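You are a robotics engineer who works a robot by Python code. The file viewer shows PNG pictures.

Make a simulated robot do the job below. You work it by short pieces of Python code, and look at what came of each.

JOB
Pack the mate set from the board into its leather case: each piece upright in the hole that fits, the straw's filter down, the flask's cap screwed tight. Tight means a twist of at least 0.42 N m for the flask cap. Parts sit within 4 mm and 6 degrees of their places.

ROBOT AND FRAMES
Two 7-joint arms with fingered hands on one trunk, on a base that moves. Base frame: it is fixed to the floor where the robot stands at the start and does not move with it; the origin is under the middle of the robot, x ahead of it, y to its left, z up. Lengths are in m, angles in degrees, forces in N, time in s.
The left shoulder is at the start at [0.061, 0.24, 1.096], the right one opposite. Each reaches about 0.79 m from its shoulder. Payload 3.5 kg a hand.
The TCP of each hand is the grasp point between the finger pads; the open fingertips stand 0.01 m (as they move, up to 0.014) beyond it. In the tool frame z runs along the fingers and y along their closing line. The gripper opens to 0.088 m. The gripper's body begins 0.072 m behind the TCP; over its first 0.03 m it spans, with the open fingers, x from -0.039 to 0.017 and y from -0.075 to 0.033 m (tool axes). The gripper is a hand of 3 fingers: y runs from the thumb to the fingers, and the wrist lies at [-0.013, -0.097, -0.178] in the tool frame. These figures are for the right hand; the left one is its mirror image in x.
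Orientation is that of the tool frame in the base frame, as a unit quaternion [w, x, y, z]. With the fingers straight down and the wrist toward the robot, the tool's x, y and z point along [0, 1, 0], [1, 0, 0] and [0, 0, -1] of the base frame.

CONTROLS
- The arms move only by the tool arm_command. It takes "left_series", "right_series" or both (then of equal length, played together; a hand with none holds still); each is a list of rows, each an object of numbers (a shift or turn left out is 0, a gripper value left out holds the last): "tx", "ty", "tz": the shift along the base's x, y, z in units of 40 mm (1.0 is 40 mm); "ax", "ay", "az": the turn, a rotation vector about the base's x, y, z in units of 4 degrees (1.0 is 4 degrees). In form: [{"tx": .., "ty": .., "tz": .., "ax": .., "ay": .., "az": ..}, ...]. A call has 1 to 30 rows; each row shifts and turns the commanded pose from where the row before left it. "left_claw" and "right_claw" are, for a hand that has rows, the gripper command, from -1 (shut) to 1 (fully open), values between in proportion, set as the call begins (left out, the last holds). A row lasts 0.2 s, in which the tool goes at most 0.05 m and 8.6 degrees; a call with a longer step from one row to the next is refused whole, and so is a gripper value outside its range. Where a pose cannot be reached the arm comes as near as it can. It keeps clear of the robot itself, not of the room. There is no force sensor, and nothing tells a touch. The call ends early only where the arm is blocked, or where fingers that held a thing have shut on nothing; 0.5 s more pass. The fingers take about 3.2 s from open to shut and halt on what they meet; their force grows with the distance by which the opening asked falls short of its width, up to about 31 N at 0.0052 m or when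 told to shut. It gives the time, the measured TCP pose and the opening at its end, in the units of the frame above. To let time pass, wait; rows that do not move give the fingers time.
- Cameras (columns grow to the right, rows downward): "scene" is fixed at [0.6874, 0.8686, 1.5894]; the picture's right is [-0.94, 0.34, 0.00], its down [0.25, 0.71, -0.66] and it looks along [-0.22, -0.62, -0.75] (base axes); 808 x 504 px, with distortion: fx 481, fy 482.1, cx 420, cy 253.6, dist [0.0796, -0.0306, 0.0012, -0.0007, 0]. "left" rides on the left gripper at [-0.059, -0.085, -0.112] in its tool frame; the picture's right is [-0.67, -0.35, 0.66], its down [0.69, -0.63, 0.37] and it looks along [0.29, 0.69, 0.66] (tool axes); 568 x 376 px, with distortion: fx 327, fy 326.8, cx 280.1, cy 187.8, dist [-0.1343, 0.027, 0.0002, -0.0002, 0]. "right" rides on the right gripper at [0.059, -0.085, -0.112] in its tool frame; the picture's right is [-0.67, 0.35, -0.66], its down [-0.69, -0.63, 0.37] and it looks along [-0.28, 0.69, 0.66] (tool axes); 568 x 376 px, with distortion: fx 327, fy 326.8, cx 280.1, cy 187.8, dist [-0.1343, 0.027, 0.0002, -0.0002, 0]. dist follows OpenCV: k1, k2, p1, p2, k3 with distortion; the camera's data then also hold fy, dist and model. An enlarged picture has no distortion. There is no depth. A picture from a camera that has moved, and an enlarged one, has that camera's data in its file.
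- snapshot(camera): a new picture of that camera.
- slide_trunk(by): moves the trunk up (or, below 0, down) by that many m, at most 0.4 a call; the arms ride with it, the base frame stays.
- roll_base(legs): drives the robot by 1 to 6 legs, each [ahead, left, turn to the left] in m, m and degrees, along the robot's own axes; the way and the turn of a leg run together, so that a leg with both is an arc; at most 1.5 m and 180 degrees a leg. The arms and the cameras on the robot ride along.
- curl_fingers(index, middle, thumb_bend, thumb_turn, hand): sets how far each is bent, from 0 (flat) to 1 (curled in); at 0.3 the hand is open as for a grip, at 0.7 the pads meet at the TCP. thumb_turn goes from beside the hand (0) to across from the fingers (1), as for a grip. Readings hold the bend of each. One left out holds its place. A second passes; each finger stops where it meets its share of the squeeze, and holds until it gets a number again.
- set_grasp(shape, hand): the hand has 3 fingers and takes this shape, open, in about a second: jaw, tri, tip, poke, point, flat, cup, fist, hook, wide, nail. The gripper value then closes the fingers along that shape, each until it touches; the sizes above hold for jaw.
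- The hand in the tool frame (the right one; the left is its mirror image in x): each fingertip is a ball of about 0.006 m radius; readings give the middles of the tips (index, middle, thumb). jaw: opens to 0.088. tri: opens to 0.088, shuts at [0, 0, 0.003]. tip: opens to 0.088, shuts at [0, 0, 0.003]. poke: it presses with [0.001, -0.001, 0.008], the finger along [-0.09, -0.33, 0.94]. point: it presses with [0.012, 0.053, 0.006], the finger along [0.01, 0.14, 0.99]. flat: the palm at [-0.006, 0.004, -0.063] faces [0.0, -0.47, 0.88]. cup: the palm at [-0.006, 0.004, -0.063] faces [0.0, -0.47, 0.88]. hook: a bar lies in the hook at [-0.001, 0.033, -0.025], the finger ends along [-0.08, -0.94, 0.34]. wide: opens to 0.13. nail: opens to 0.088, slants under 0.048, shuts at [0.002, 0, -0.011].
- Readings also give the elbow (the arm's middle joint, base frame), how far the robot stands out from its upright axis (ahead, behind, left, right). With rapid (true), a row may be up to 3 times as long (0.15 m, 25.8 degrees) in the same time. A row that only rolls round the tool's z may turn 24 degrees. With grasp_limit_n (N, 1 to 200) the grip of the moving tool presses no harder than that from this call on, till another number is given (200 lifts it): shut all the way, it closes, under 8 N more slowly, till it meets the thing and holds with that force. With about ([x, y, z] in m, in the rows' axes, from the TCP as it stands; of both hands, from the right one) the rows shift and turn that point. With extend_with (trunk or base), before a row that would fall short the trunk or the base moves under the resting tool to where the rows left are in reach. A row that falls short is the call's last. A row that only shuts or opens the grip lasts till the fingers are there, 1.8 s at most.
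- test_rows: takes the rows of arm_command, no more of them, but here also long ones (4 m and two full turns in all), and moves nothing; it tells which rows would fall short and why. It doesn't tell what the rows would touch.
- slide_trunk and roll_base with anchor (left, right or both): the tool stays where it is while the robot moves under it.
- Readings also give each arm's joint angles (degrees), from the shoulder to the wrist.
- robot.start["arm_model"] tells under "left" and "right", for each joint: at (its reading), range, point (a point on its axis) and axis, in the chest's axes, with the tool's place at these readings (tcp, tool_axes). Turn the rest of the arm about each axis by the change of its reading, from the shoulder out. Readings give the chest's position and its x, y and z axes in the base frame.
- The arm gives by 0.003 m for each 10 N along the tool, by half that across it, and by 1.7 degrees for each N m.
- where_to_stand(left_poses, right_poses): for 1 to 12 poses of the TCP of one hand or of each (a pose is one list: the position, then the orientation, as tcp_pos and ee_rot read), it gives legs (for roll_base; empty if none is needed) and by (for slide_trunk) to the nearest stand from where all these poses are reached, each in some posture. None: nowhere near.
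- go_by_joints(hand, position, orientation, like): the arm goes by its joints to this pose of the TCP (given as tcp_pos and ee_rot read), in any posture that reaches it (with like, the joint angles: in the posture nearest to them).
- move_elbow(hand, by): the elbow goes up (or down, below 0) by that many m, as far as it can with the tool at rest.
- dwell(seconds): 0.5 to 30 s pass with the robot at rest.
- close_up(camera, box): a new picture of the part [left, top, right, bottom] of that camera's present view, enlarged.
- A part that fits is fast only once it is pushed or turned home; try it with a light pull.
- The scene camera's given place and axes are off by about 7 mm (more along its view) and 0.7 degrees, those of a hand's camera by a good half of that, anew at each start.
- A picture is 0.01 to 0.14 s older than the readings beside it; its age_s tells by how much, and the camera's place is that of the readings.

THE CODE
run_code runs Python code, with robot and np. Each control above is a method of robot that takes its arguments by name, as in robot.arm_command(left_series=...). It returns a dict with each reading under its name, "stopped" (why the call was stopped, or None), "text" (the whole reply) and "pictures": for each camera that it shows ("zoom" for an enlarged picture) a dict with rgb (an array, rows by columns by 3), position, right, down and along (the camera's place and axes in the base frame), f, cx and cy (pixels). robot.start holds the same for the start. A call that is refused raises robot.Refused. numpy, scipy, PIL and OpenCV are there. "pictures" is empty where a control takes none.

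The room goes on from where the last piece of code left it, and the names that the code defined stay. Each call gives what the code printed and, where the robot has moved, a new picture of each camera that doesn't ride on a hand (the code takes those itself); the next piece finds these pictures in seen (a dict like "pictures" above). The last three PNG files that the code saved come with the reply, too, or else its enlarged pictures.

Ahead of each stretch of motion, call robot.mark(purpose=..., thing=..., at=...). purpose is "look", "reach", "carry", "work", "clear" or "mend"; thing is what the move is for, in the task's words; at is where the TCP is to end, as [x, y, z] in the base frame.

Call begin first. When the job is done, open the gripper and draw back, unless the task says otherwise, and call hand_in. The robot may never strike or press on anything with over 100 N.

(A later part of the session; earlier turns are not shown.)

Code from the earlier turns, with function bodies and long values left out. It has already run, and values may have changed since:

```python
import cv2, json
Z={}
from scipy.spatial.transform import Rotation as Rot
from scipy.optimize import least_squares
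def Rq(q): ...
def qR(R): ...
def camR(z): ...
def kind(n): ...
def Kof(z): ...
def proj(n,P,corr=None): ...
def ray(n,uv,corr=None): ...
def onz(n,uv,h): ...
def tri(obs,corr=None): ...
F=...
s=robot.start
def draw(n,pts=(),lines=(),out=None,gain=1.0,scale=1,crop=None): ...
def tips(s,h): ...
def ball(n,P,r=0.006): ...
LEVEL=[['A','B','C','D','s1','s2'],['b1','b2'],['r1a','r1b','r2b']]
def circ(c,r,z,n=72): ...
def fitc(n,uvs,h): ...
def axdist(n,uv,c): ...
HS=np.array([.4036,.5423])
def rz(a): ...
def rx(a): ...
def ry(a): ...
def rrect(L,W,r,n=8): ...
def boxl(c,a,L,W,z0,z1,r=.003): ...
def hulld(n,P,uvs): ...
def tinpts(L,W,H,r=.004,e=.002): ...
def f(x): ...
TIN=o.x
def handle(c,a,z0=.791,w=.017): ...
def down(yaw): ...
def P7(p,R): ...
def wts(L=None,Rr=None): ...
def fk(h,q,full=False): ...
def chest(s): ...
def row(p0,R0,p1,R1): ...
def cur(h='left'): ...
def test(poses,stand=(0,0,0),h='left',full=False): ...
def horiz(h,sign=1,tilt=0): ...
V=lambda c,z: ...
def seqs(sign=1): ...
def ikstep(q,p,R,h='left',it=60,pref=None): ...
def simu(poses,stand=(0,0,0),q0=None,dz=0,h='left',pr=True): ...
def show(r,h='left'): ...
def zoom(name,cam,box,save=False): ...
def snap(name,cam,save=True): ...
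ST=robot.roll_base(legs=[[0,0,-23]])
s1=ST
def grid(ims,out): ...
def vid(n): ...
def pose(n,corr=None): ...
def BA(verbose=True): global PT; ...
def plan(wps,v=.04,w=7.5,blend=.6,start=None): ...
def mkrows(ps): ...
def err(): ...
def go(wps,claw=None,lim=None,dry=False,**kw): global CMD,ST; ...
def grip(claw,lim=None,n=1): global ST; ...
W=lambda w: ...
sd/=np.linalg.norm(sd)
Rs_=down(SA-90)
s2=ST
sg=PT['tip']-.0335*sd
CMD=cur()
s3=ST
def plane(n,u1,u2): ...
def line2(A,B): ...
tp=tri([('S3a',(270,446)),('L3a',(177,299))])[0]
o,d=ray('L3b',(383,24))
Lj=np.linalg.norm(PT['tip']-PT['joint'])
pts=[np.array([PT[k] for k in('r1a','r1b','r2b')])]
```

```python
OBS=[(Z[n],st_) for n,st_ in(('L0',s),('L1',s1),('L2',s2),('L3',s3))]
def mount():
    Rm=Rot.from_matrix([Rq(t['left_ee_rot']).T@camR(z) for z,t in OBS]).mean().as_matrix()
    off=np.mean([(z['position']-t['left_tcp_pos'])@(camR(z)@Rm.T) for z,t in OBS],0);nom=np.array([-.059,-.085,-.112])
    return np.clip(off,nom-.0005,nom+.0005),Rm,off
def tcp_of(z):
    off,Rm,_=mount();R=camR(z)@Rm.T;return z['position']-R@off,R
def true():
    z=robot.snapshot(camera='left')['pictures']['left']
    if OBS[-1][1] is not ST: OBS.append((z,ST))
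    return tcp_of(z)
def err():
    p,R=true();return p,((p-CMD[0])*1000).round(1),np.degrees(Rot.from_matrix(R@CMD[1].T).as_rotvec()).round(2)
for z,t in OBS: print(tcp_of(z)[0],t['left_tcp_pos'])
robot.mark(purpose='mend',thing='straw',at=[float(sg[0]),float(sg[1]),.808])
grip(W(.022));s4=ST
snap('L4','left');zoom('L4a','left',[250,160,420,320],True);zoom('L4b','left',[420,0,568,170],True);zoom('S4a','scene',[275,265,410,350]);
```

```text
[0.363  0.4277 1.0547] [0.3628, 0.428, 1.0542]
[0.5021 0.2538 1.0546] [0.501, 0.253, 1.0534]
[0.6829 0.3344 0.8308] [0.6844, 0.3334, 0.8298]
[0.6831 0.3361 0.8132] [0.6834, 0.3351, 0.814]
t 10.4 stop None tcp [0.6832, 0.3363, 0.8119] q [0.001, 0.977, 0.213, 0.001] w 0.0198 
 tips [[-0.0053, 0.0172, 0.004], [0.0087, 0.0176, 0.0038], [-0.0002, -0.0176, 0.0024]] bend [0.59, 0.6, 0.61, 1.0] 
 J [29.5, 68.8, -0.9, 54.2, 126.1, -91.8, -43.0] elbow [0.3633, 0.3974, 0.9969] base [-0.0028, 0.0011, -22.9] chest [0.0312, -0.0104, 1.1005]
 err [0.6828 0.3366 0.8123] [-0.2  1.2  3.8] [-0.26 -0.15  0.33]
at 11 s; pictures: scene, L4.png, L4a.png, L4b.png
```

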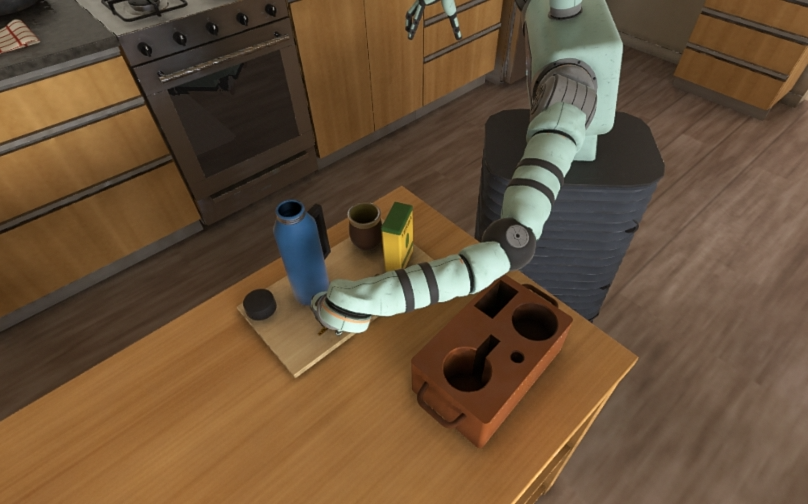

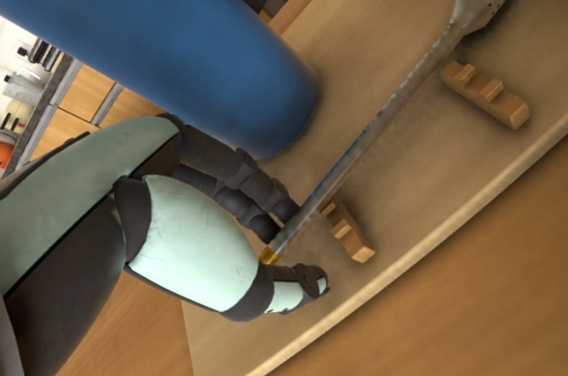

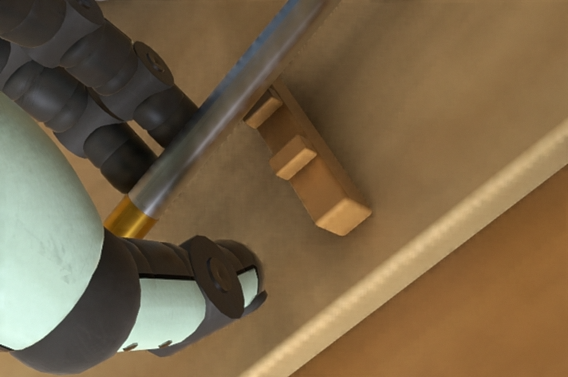

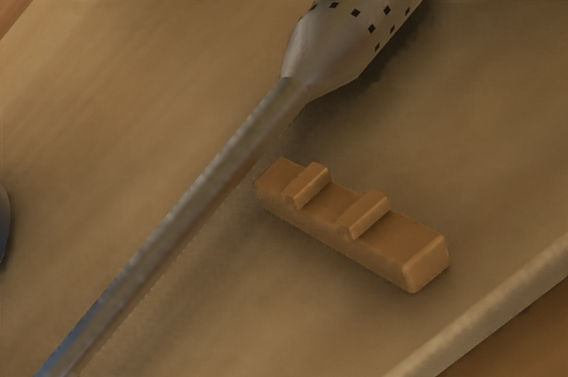

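```python
zoom('L4c','left',[245,190,340,275]);zoom('L4d','left',[415,0,540,80]);zoom('S4a','scene',[275,285,410,370]);zoom('L4e','left',[290,190,400,300])
draw('L4c',[tips(ST,'left')],[ball('L4c',P) for P in tips(ST,'left')],'o1',1.6,2)
draw('S4a',[tips(ST,'left')],[],'o2',1.6,3,[130,170,430,370])
draw('L4d',out='o3',gain=1.6,scale=2);
```

```text
at 11 s; pictures: o1.png, o2.png, o3.png
```

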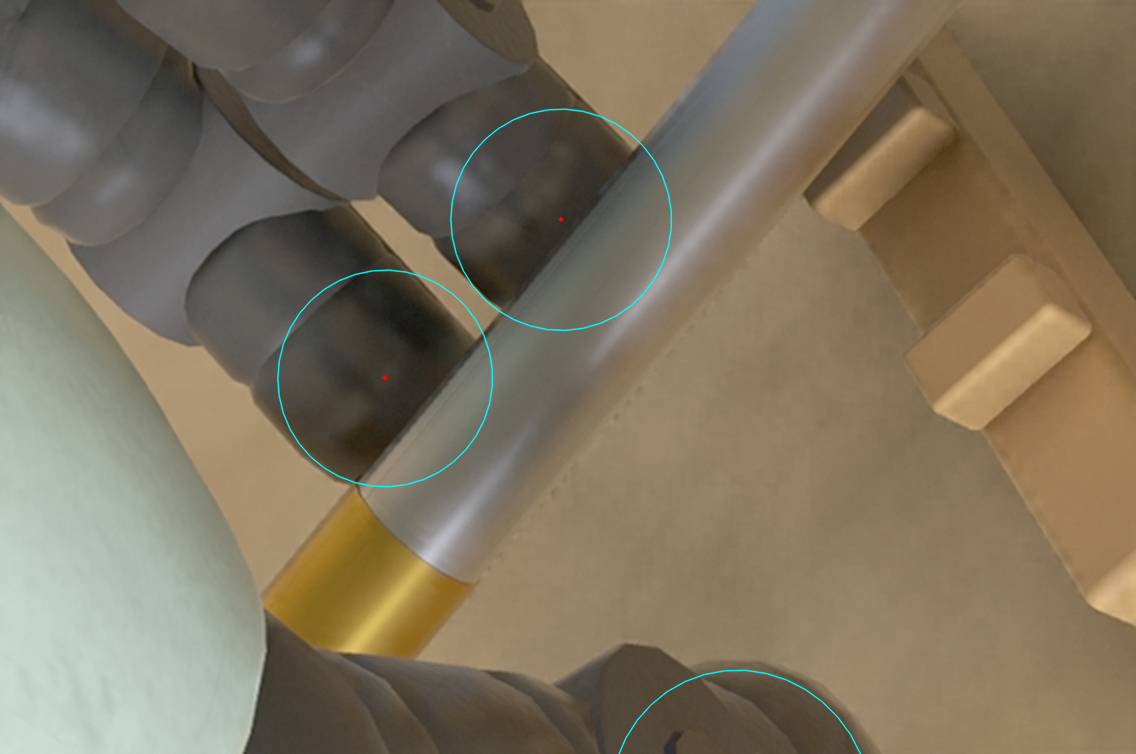

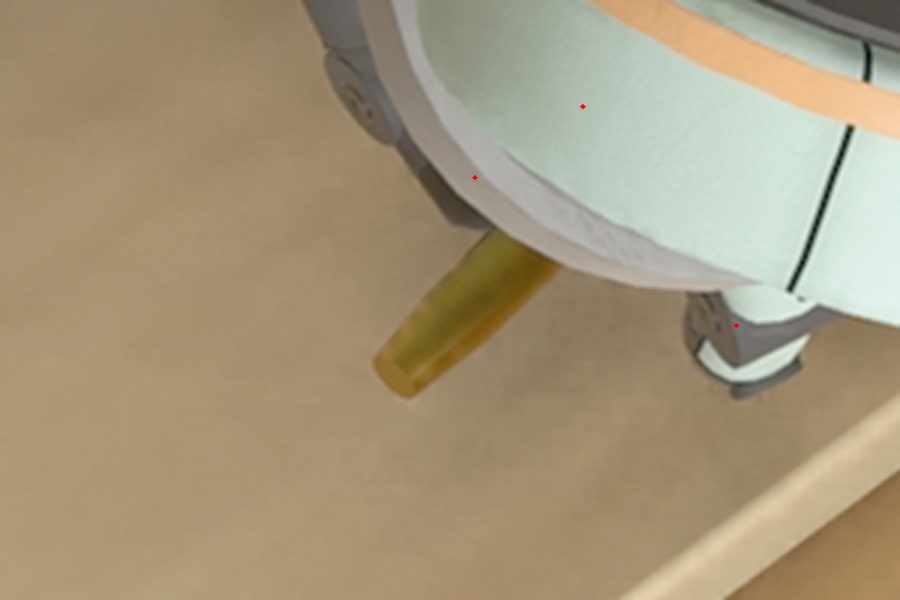

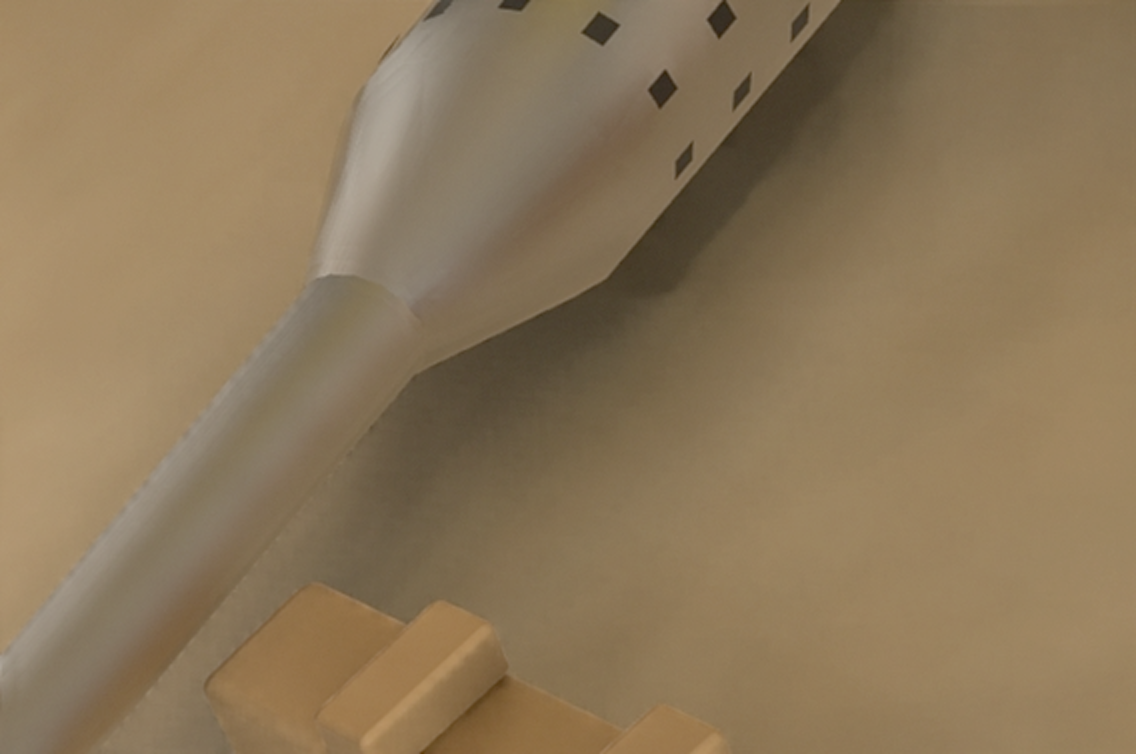

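```python
def tipsz(n,st_): p,R=tcp_of(Z[n]);return p+np.array(st_['left_fingertips'])@R.T
F['r1a'].append(('L2a',(397,236)));F['r1b'].append(('L2a',(334,87)));F['r2b']+=[('L2b',(305,208)),('L4d',(157,290))];F['joint'].append(('L2b',(444,176)))
F['gold']=[('Ss',(263,380)),('Ls1',(303,161)),('L1a',(78,128))]
F['r2a']=[('L2b',(449,283)),('L4b',(442,234)),('Ss',(570,228)),('L1a',(351,238))];LEVEL[2].append('r2a')
F['r1c']=[('L2a',(425,210)),('L4a',(348,196)),('Ss',(382,363))];LEVEL[2].append('r1c');LEVEL.append(['tip','gold','joint'])
t0=tipsz('L0',s);t1_=tipsz('L1',s1);t2_=tipsz('L2',s2);t4=tipsz('L4',s4)
FIX=[('ShL',(182,447),t0[1],.001),('ShL',(490,336),t0[2],.001),('ShR',(233,431),tips(s,'right')[0],.0015),('ShR',(514,372),tips(s,'right')[2],.0015),
('Lf',(233.3,51.3),t0[0],.0006),('Lf',(208.3,78.3),t0[1],.0006),('Lf',(364,338),t0[2],.002),
('Rf',(329,61.3),tips(s,'right')[0],.0013),('Rf',(351.3,86.8),tips(s,'right')[1],.0013),('Rf',(216.3,330),tips(s,'right')[2],.002),
('S1h',(194,411),t1_[1],.001),('S1h',(540,406),t1_[2],.001),('L2a',(211,107),t2_[0],.0005),('L2a',(170,146),t2_[1],.0005),('S4a',(130+742/3,170+325/3),t4[2],.001)]
BA()
def ldist(n,uv,P,d):
    o,r=ray(n,uv);N=np.cross(r,d);N/=np.linalg.norm(N);return (P-o)@N
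d0=(PT['joint']-PT['tip']);LJ=np.linalg.norm(d0);d0/=LJ;LG=(PT['gold']-PT['tip'])@d0;print(LJ,LG)
print('tube r',[ldist(n,u,PT['tip'],d0) for n,u in[('L2a',(496,0)),('L2a',(560,0)),('L2b',(428,163)),('L2b',(461,190))]])
def dirv(a,e): return np.array([np.cos(e)*np.cos(a),np.cos(e)*np.sin(a),np.sin(e)])
def mm(n,P,uv): return (proj(n,P)[0]-uv)/Z[n]['f']*np.linalg.norm(P-Z[n]['position'])*1000
def f(x):
    P=x[:3];d=dirv(*x[3:5])
    return np.r_[mm('S4a',P,(261,295.7)),mm('L4c',P+LG*d,(208,266.5)),mm('L4d',P+LJ*d,(181,163)),ldist('S4a',(305.3,252),P,d)*1000,ldist('L4c',(427,0),P,d)*1000]
o=least_squares(f,np.r_[PT['tip'],np.radians(-150),0],x_scale=.001);SP=o.x[:3];SD=dirv(*o.x[3:]);print(SP,np.degrees(o.x[3:]),o.fun.round(2),SP+LJ*SD)
print([ldist(n,u,SP,SD) for n,u in[('L4c',(179,242)),('L4c',(237,292)),('L4d',(155,140)),('L4d',(207,187))]])
p,R=true();print(p,(SP-p)@R,SD@R,[(SP+t*SD-p)@R for t in(.025,.035,.045,.055)],ST['left_fingertips'])
```

```text
cost 37.695837952361984
S [  0.7  -0.1 -12.1] [ 0.11 -0.53 -0.7 ]
L [-0.5  1.4  8.7] [-0.31 -0.23 -0.15]
R [-2.9  0.6  1.2] [0.53 0.1  0.43]
L[0.2775, 0. [ 0.  -0.2  0.5] [-0.   -0.04  0.07]
L[0.4006, 0. [ 0.1 -0.1 -0.3] [ 0.    0.03 -0.12]
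L[0.5931, 0. [ 0.2 -0.2 -0.1] [ 0.02  0.03 -0.03]
L[0.5945, 0. [-0.1  0.3 -0.1] [-0.03 -0.01  0.03]
R[0.2519, 0. [-0.  0. -0.] [0.05 0.02 0.04]
A [0.3608 0.385  0.8805] [0. 0.] [0.6 0.6 0.8]
B [0.3399 0.422  0.8804] [0.1 0.1] [0.6 0.7 0.8]
C [0.412  0.4617 0.8803] [0. 0.] [0.6 0.6 0.8]
D [0.4324 0.4247 0.8803] [0.1 0.1] [0.6 0.6 0.8]
s1 [0.4275 0.4892 0.8804] [0.1 0.1] [0.6 0.7 0.8]
s2 [0.4172 0.5068 0.8803] [0.1 0.1] [0.7 0.7 0.8]
b1 [0.4256 0.2501 0.7915] [0.3 0.5 0.4 0.3] [0.6 0.7 1. ]
b2 [0.77   0.4055 0.7912] [0.5 0.3 0.6] [0.9 0.8 1. ]
tip [0.7139 0.3492 0.8074] [0.2 0.4 0.5 0.2] [0.7 0.7 0.9]
neck [0.7048 0.2275 1.0245] [0.1 0.1] [0.7 0.9 0.8]
tab [ 0.4243 -0.048   0.78  ] [0.1 0.1] [1.  1.5 1.9]
joint [0.5741 0.2865 0.8075] [0.3 0.3 0.6 0.5] [0.6 0.6 0.8]
r1a [0.6599 0.3451 0.8019] [0.2 0.  0.3 0.3 0.1] [0.6 0.6 0.9]
r1b [0.669  0.3061 0.8017] [0.5 0.4 0.3 0.4 0.3] [0.7 0.6 0.9]
r2b [0.5966 0.2735 0.8019] [0.4 0.2 0.1 0.3 0. ] [0.6 0.6 0.8]
logo [0.4943 0.2194 0.8669] [0.4 0.1 0.2 0.3] [0.6 0.6 0.8]
b3 [0.5112 0.0597 0.7911] [0.3 0.3] [0.9 1.  1. ]
gold [0.6913 0.3393 0.8077] [0.2 0.5 0.5] [0.7 0.7 0.9]
r2a [0.5807 0.3083 0.8019] [1.4 0.3 0.6 0.8] [0.6 0.7 0.8]
r1c [0.653  0.3413 0.8019] [0.1 0.1 0.1] [0.6 0.6 0.9]
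0.15326788659335505 0.024674812088419956
tube r [np.float64(0.004078532007406715), np.float64(-0.004034942445954721), np.float64(0.003527878468248654), np.float64(-0.004582310498362362)]
[0.7118 0.3504 0.8148] [-143.3111   -4.1921] [-0.06 -0.01 -0.13 -0.16 -0.02 -0.01  0.19  0.12] [0.5893 0.2591 0.8035]
[np.float64(0.0037159040768722507), np.float64(-0.004130715894985125), np.float64(0.003949296542149656), np.float64(-0.004040068967208243)]
[0.6828 0.3365 0.8123] [ 0.0322 -0.0005 -0.0025] [-0.9754  0.2075  0.0738] [array([ 0.0078,  0.0047, -0.0006]), array([-0.002 ,  0.0068,  0.0001]), array([-0.0117,  0.0089,  0.0009]), array([-0.0215,  0.0109,  0.0016])] [[-0.0053, 0.0172, 0.004], [0.0087, 0.0176, 0.0038], [-0.0002, -0.0176, 0.0024]]
at 11 s; pictures: none, as the robot has not moved
```

```python
xt=-SD;yt=np.cross([0,0,-1.],xt);yt/=np.linalg.norm(yt);Rg=np.c_[xt,yt,np.cross(xt,yt)]
pg=SP+.0335*SD-Rg@[0,.007,.003];print(pg,Rg)
CMD=true()
robot.mark(purpose='mend',thing='straw',at=[float(v) for v in pg])
go([(pg,Rg)],w=3)
s5=ST
zoom('L5c','left',[245,190,340,275]);zoom('L5d','left',[440,10,568,130]);zoom('S5a','scene',[275,285,410,370])
def rod(P,d,L=.15): return [np.array([P,P+L*d])]
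grid([draw('L5c',[tipsz('L5c',ST),SP+LG*SD],[ball('L5c',P) for P in tipsz('L5c',ST)]+rod(SP,SD,LJ),None,1.6),draw('L5d',[SP+LJ*SD],rod(SP,SD,LJ),None,1.6)],'o1')
draw('S5a',[SP],rod(SP,SD),'o2',1.6,3,[130,170,430,370]);
```

```text
[0.6807 0.3359 0.8153] [[ 0.7997  0.5975  0.0586]
 [ 0.5959 -0.8019  0.0437]
 [ 0.0731  0.     -0.9973]]
7 rows: every row is in reach
t 12.2 stop None tcp [0.6817, 0.3357, 0.816] q [-0.013, 0.949, 0.314, 0.038] w 0.0208 
 tips [[-0.005, 0.0167, 0.0028], [0.0087, 0.0176, 0.0038], [-0.0002, -0.0176, 0.0024]] bend [0.6, 0.6, 0.61, 1.0] 
 J [18.2, 71.5, 2.5, 69.4, 115.8, -74.6, -32.0] elbow [0.3306, 0.4289, 0.9993] base [-0.0028, 0.0011, -22.9] chest [0.031, -0.0103, 1.1005]
 err [0.6807 0.3363 0.8148] [ 0.   0.4 -0.5] [ 0.2  -0.15 -0.07]
at 12 s; pictures: scene, o1.png, o2.png
```

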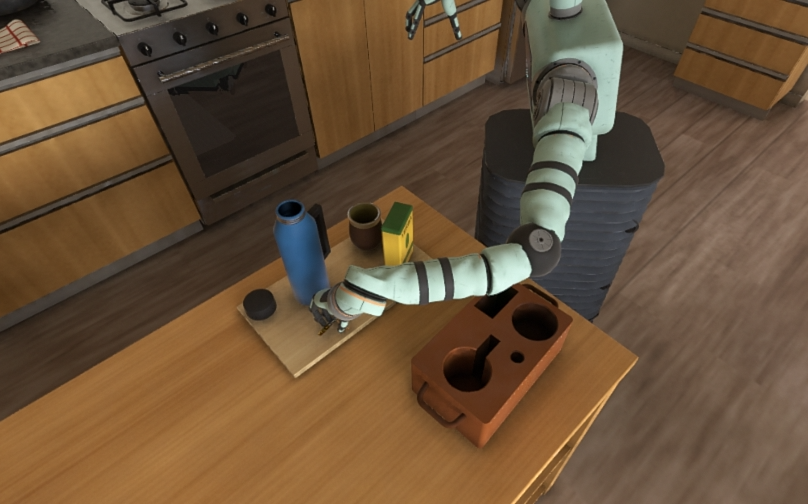

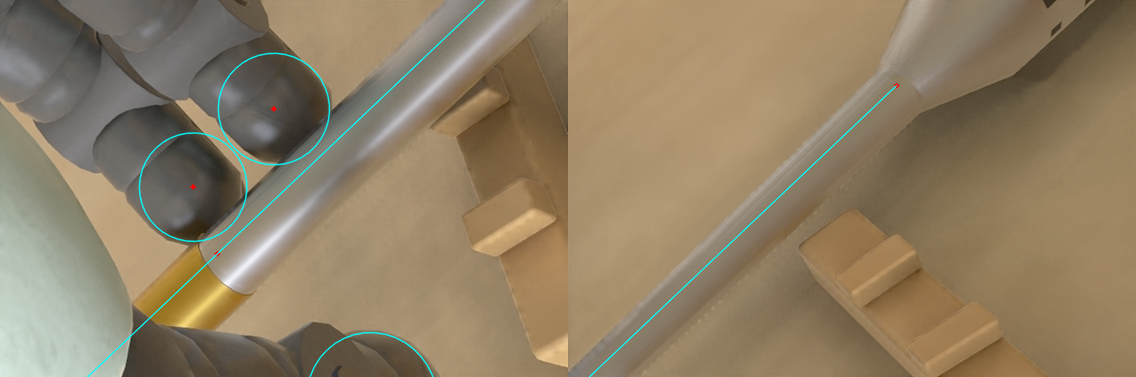

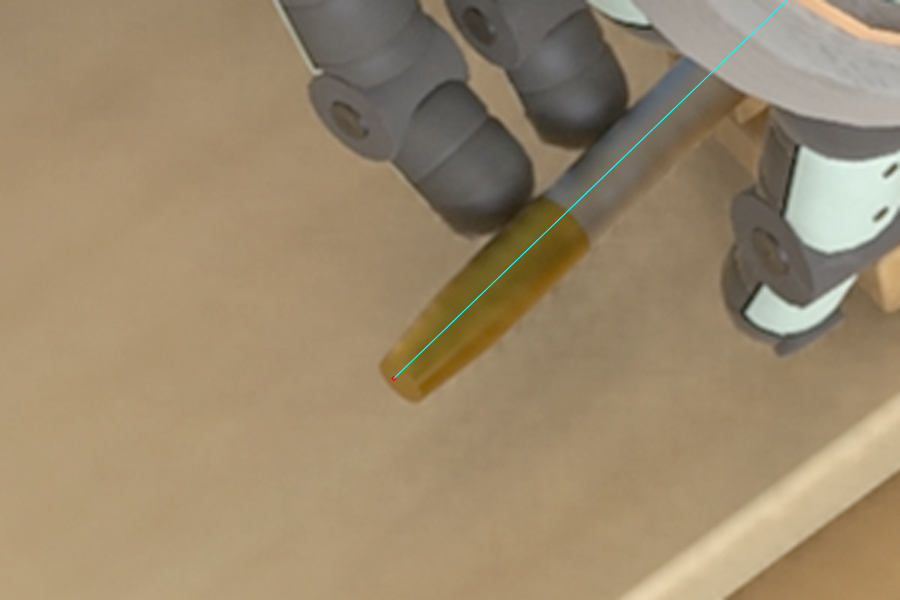

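```python
def f(x):
    P=x[:3];d=dirv(*x[3:5])
    return np.r_[mm('S5a',P,(130+399/3,170+381/3)),mm('S5a',P+LG*d,(130+565/3,170+222/3)),mm('L5c',P+LG*d,(225,267)),mm('L5d',P+LJ*d,(332,91)),ldist('L5c',(510,0),P,d)*1000]
o=least_squares(f,np.r_[SP,np.radians(-143),0],x_scale=.001);SP=o.x[:3];SD=dirv(*o.x[3:]);print(SP,np.degrees(o.x[3:]),o.fun.round(2))
p,R=true();loc=(SP+.0335*SD-p)@R;print(loc,SD@R)
if .001<loc[2]<.004:
    ST=robot.curl_fingers(thumb_bend=.78,hand='left');print(ST['text']);print(err())
    zoom('L6c','left',[245,190,340,275],True);zoom('S6a','scene',[275,285,410,370]);snap('L6','left')
    draw('S6a',[SP],rod(SP,SD),'o2',1.6,3,[130,140,430,340]);
```

```text
[0.7107 0.3516 0.815 ] [-142.8065   -4.8038] [ 0.65  0.1  -0.21  0.74 -0.27 -0.5   0.18  0.11 -0.63]
[-0.0004  0.0059  0.0025] [-0.9999  0.0101  0.0065]
time: 13.4
left_tcp_pos: [0.6817, 0.3357, 0.8159]
left_ee_rot: [-0.013, 0.949, 0.312, 0.037]
left_grip_width: 0.0009
left_shape: fingers
left_bend: [0.54, 0.56, 0.79, 1.0]
left_fingertips: [[-0.0053, 0.0229, 0.0042], [0.0101, 0.0211, 0.0037], [-0.0036, 0.0084, -0.0033]]
left_joint angles: [18.2, 71.5, 2.6, 69.3, 115.9, -74.7, -32.1]
left_elbow: [0.3306, 0.4289, 0.9993]
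right_tcp_pos: [0.3347, -0.0752, 1.1409]
right_ee_rot: [0.0, 0.833, 0.553, -0.002]
right_grip_width: 0.0876
right_shape: jaw
right_bend: [0.3, 0.3, 0.3, 0.97]
right_fingertips: [[0.0041, 0.0486, 0.0025], [-0.0092, 0.05, 0.0028], [0.0002, -0.049, 0.0008]]
right_joint angles: [136.9, 34.7, -65.8, 113.3, -129.0, 126.4, -115.5]
right_elbow: [0.2074, -0.3327, 1.3125]
trunk travel left (down, up): [-0.179, 0.276]
robot x, y, heading: [-0.0028, 0.0011, -22.9]
stands out: [0.548, 0.264, 0.677, 0.3]
chest position: [0.0311, -0.0103, 1.1005]
chest axes: [[0.9017, -0.3826, -0.2015], [0.3902, 0.9207, -0.0021], [0.1864, -0.0767, 0.9795]]
(array([0.6808, 0.3364, 0.8147]), array([ 0.1,  0.5, -0.6]), array([ 0.17, -0.14, -0.17]))
at 13 s; pictures: scene, L6c.png, L6.png, o2.png
```

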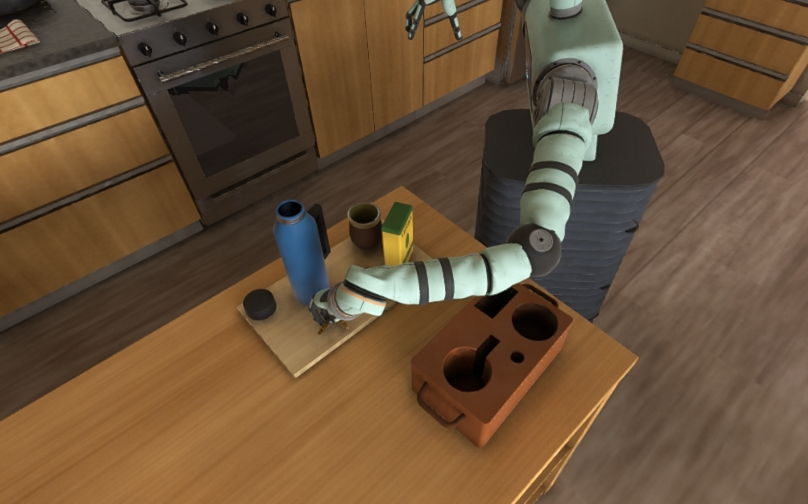

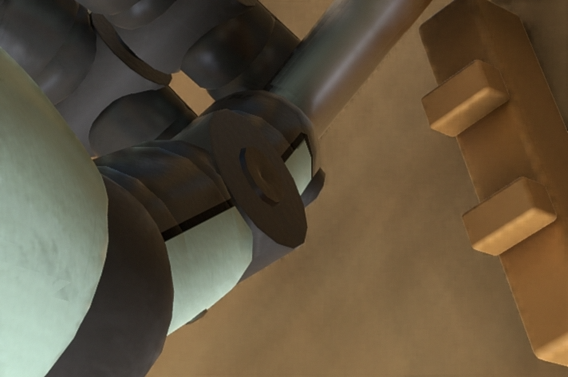

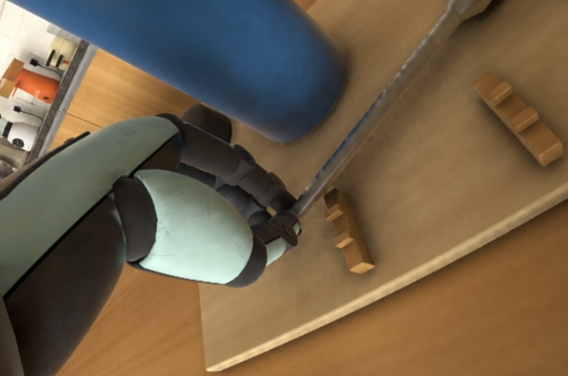

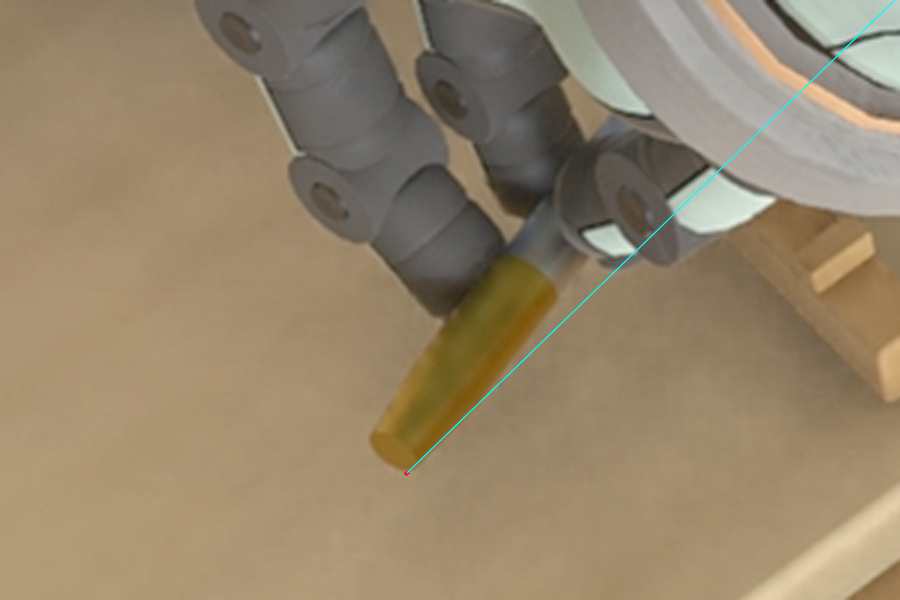

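```python
s6=ST
zoom('L6d','left',[400,0,528,85])
draw('L6d',out='o1',gain=1.8,scale=2)
draw('S6a',[tipsz('L6c',ST)],[ball('S6a',P) for P in tipsz('L6c',ST)],'o2',1.6,3,[130,140,430,340]);
draw('L6c',[tipsz('L6c',ST)],[ball('L6c',P) for P in tipsz('L6c',ST)],'o3',1.8,2);
```

```text
at 13 s; pictures: o1.png, o2.png, o3.png
```

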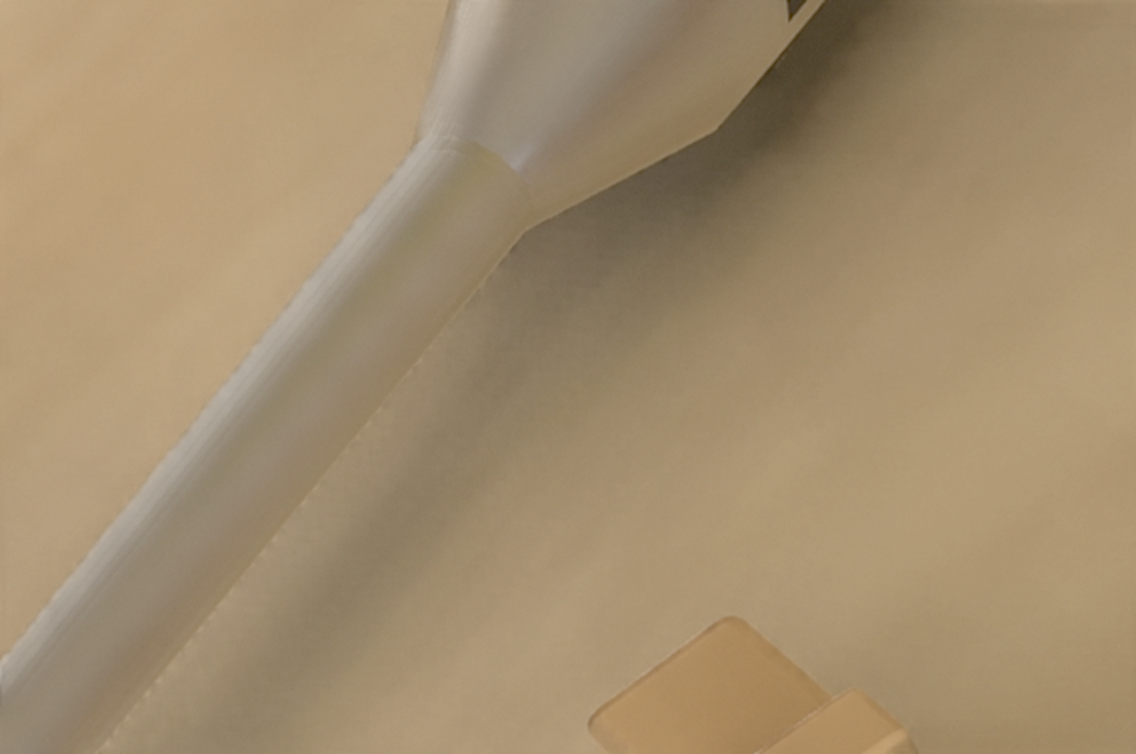

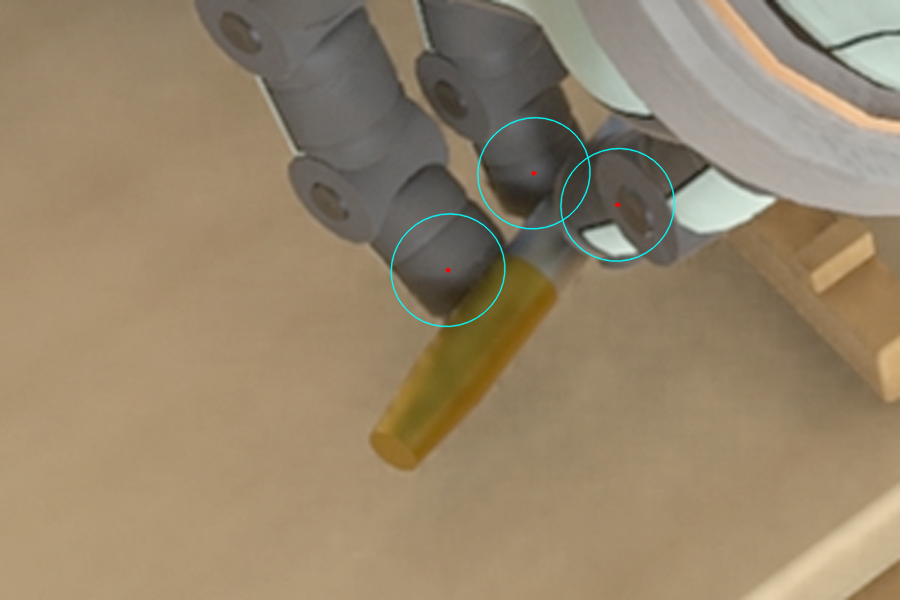

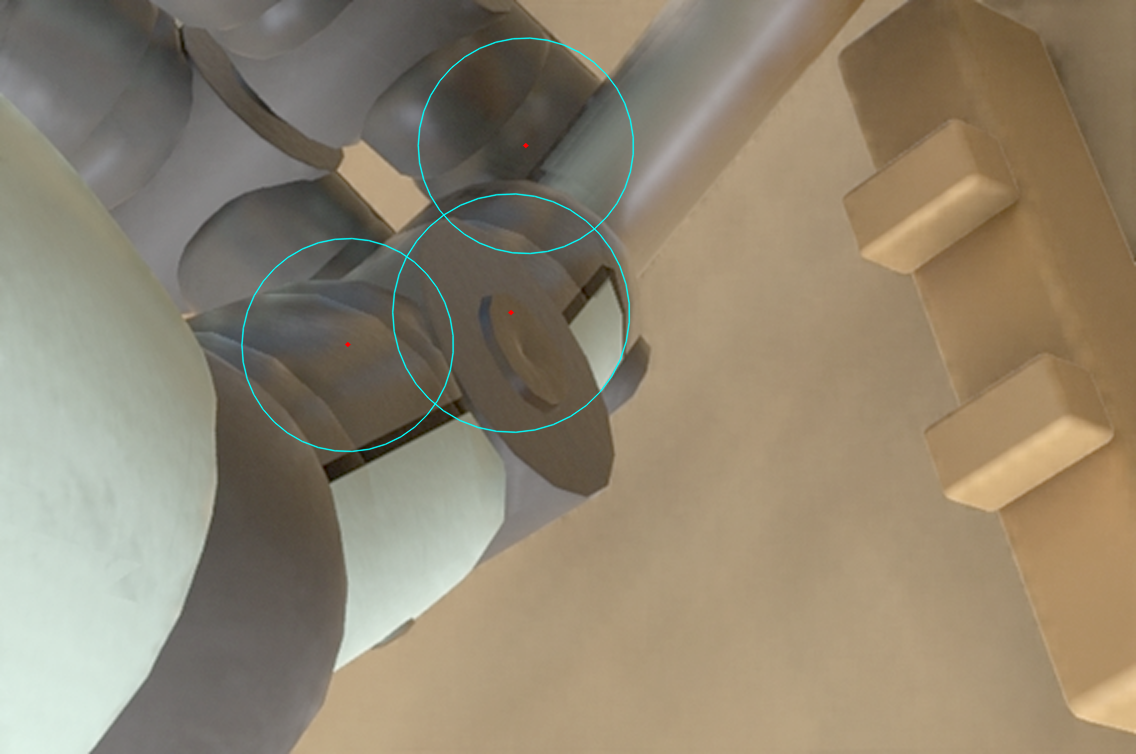

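```python
def f(x):
    P=x[:3];d=dirv(*x[3:5])
    return np.r_[mm('S6a',P,(130+393/3,140+450/3)),mm('S6a',P+LG*d,(130+526/3,140+281/3)),mm('L6d',P+LJ*d,(235,92)),ldist('L6c',(383,0),P,d)*1000,3*(abs(ldist('L6d',(208,69),P,d)-ldist('L6d',(262,115),P,d))*1000-8.05)]
o=least_squares(f,np.r_[SP,np.radians(-143),0],x_scale=.001);SP=o.x[:3];SD=dirv(*o.x[3:]);print(SP,np.degrees(o.x[3:]),o.fun.round(2),SP+LJ*SD)
p,R=true();a=(SP-p)@R;d=SD@R;print(a,d)
for t in np.array(ST['left_fingertips']):
    k=(t-a)@d;v=t-a-k*d;print(k,v,np.linalg.norm(v),np.degrees(np.arctan2(v[2],v[1])))
for n,u in[('L1a',(518,200)),('Ls2',(347,196)),('L1a',(424,160)),('L1a',(420,218)),('L1a',(490,167))]:
    o_,r_=ray(n,u);M=np.linalg.lstsq(np.c_[d0,-r_],o_-PT['tip'],rcond=None)[0];print(M[0],ldist(n,u,PT['tip'],d0))
print(SP+.19*SD,(SP+.19*SD-V(TIN,0))@rz(TIN[2]))
```

```text
[0.7112 0.3484 0.8147] [-134.2228   -4.6603] [ 0.18  0.01 -0.13  0.21  0.09 -0.03 -0.27  0.31] [0.6047 0.2389 0.8023]
[0.0315 0.0085 0.0024] [-0.987   0.1604  0.0054]
0.038610567162300664 [0.0013 0.0082 0.0016] 0.008473230482526422 10.845198759082084
0.023118814766952784 [0.0015 0.0089 0.0012] 0.009093826875288495 7.406961008005383
0.03456594390919671 [-0.0009 -0.0056 -0.0059] 0.008216226726235641 -133.66142802613004
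0.19114831638002436 0.0014037887660888317
0.1915788981859608 0.0005816733046805397
0.16256821479421174 0.008290921566043611
0.16265379042303768 -0.00848281816674065
0.18271311320623976 0.00921960122800796
[0.5792 0.2127 0.7993] [ 0.0453 -0.0529  0.7993]
at 13 s; pictures: none, as the robot has not moved
```

```python
ST=robot.dwell(seconds=1.0);show(ST)
zoom('L7c','left',[245,190,340,275]);zoom('S7a','scene',[275,285,410,370])
def shift(a,b,box):
    A=cv2.cvtColor(Z[a]['rgb'],cv2.COLOR_RGB2GRAY).astype(np.float32)[box[1]:box[3],box[0]:box[2]];B=cv2.cvtColor(Z[b]['rgb'],cv2.COLOR_RGB2GRAY).astype(np.float32)[box[1]:box[3],box[0]:box[2]]
    cc_,M=cv2.findTransformECC(A,B,np.eye(2,3,dtype=np.float32),cv2.MOTION_TRANSLATION);return M[:,2],cc_
print(shift('S6a','S7a',[245,245,320,305]),shift('L6c','L7c',[300,0,420,100]),shift('L6c','L7c',[420,40,560,260]))
grid([draw('L6c',gain=1.8),draw('L7c',gain=1.8)],'o1')
```

```text
t 14.4 stop None tcp [0.6817, 0.3357, 0.8159] q [-0.013, 0.949, 0.312, 0.037] w 0.0018 
 tips [[-0.0053, 0.0229, 0.0042], [0.01, 0.0221, 0.0053], [-0.0027, 0.0105, -0.0047]] bend [0.53, 0.55, 0.8, 1.0] 
 J [18.2, 71.5, 2.6, 69.3, 115.8, -74.6, -32.1] elbow [0.3306, 0.4289, 0.9993] base [-0.0028, 0.0011, -22.9] chest [0.0311, -0.0103, 1.1005]
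(array([-5.7322, -4.1961], dtype=float32), 0.9887626372529098) (array([-11.1097,  -8.3203], dtype=float32), 0.9658888981954838) (array([-0.0333, -0.4051], dtype=float32), 0.9929711103872315)
at 14 s; pictures: scene, o1.png
```

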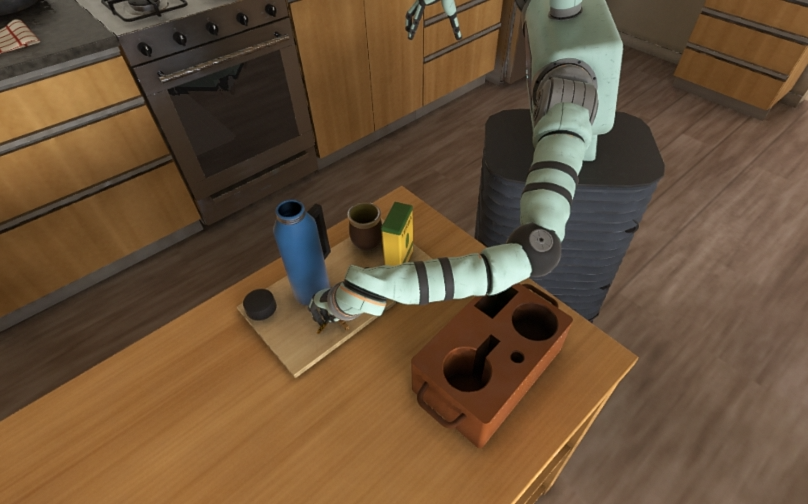

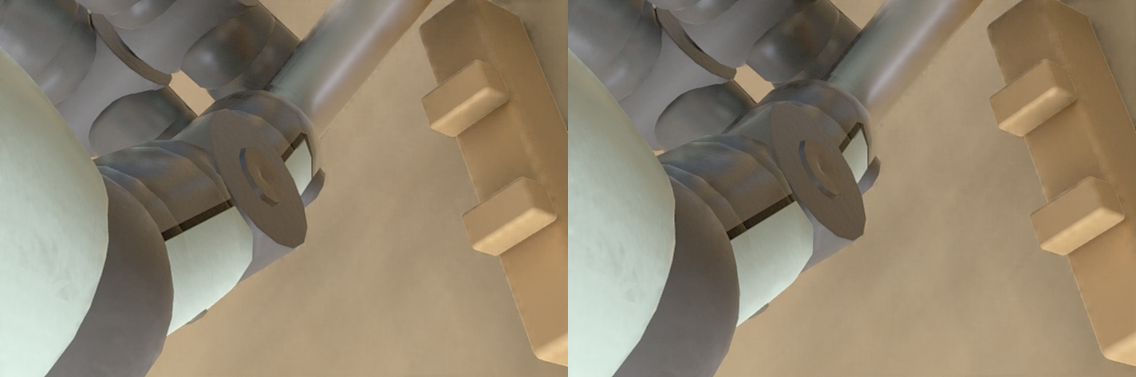

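```python
ST=robot.dwell(seconds=1.0);show(ST)
zoom('L8c','left',[245,190,340,275]);zoom('S8a','scene',[275,285,410,370]);zoom('L8d','left',[400,0,528,85])
print(shift('S7a','S8a',[240,240,320,305]),shift('L7c','L8c',[300,0,420,100]),shift('L7c','L8c',[190,100,330,260]),shift('L7c','L8c',[20,0,250,100]))
grid([draw('L8c',gain=1.8),draw('L8d',gain=1.8)],'o1')
draw('S8a',[tipsz('L8c',ST)],[ball('S8a',P) for P in tipsz('L8c',ST)],'o2',1.6,3,[130,140,430,340]);
```

```text
t 15.4 stop None tcp [0.6817, 0.3357, 0.8159] q [-0.013, 0.949, 0.312, 0.037] w 0.0018 
 tips [[-0.0053, 0.0229, 0.0042], [0.01, 0.0221, 0.0053], [-0.0027, 0.0105, -0.0047]] bend [0.53, 0.55, 0.8, 1.0] 
 J [18.2, 71.5, 2.6, 69.3, 115.8, -74.6, -32.1] elbow [0.3306, 0.4289, 0.9993] base [-0.0028, 0.0011, -22.9] chest [0.0311, -0.0103, 1.1005]
(array([-0.0245, -0.101 ], dtype=float32), 0.9978297947062513) (array([ 0.2921, -0.1571], dtype=float32), 0.9821111951135332) (array([-0.0031,  0.0158], dtype=float32), 0.9998312137510649) (array([-0.01  , -0.0143], dtype=float32), 0.9997673768113209)
at 15 s; pictures: scene, o1.png, o2.png
```

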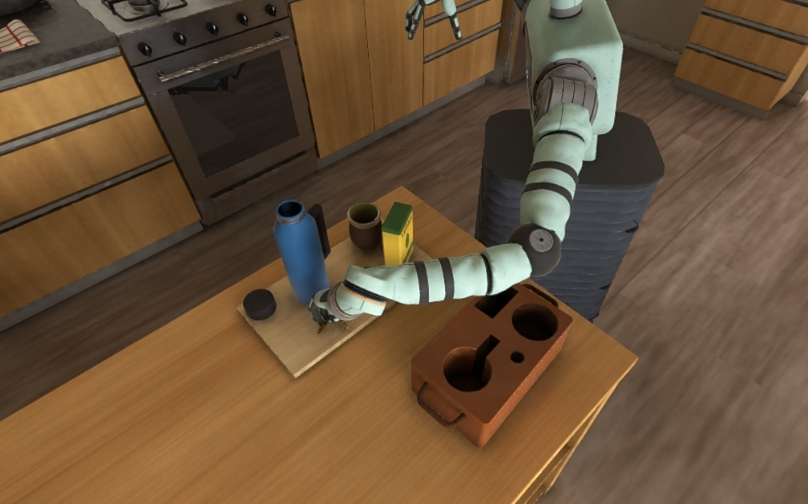

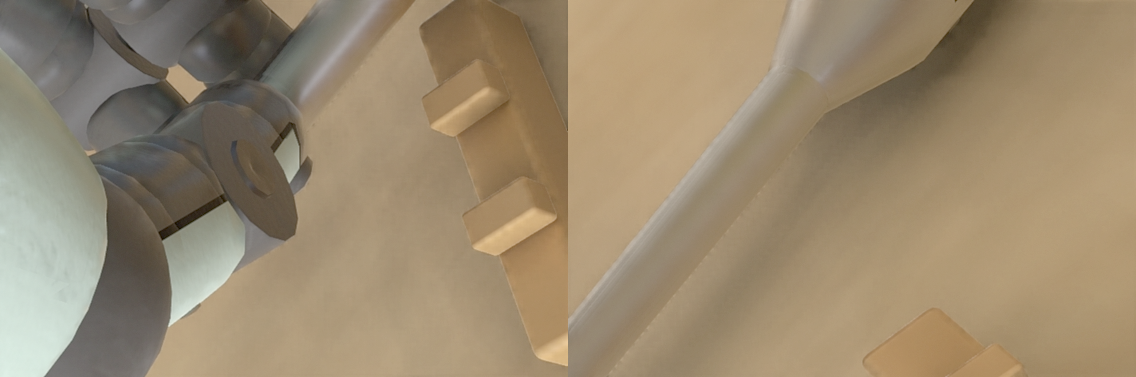

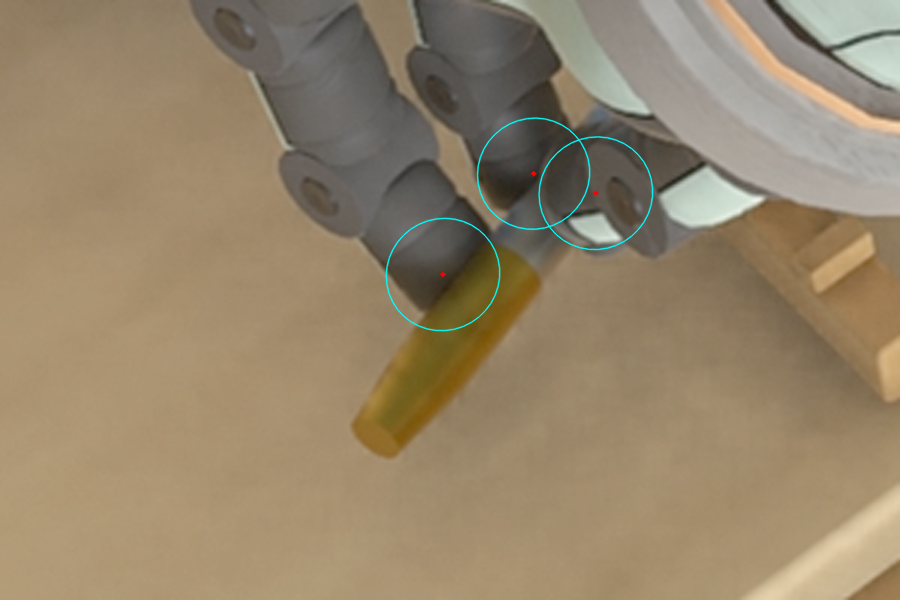

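```python
robot.mark(purpose='carry',thing='straw',at=[float(HS[0]),float(HS[1]),.95])
p,R=CMD
go([(p+[0,0,.03],R,.012)])
zoom('L9c','left',[245,190,340,275]);zoom('L9d','left',[400,0,528,85]);zoom('S9a','scene',[275,265,410,350],True)
grid([draw('L8c',gain=1.8),draw('L8d',gain=1.8),draw('L9c',gain=1.8),draw('L9d',gain=1.8)],'o1');snap('L9','left');
```

```text
5 rows: every row is in reach
t 16.8 stop None tcp [0.6816, 0.3356, 0.8446] q [-0.013, 0.949, 0.312, 0.037] w 0.0014 
 tips [[-0.0053, 0.0229, 0.0042], [0.01, 0.0221, 0.0053], [-0.0027, 0.0105, -0.0047]] bend [0.53, 0.55, 0.8, 1.0] 
 J [17.9, 74.7, 3.6, 71.3, 118.2, -76.7, -28.9] elbow [0.3339, 0.4318, 1.0165] base [-0.0028, 0.0011, -22.9] chest [0.0312, -0.0103, 1.1005]
 err [0.6819 0.3369 0.8455] [1.2 1.  0.2] [ 0.24 -0.18 -0.21]
at 17 s; pictures: scene, S9a.png, o1.png, L9.png
```

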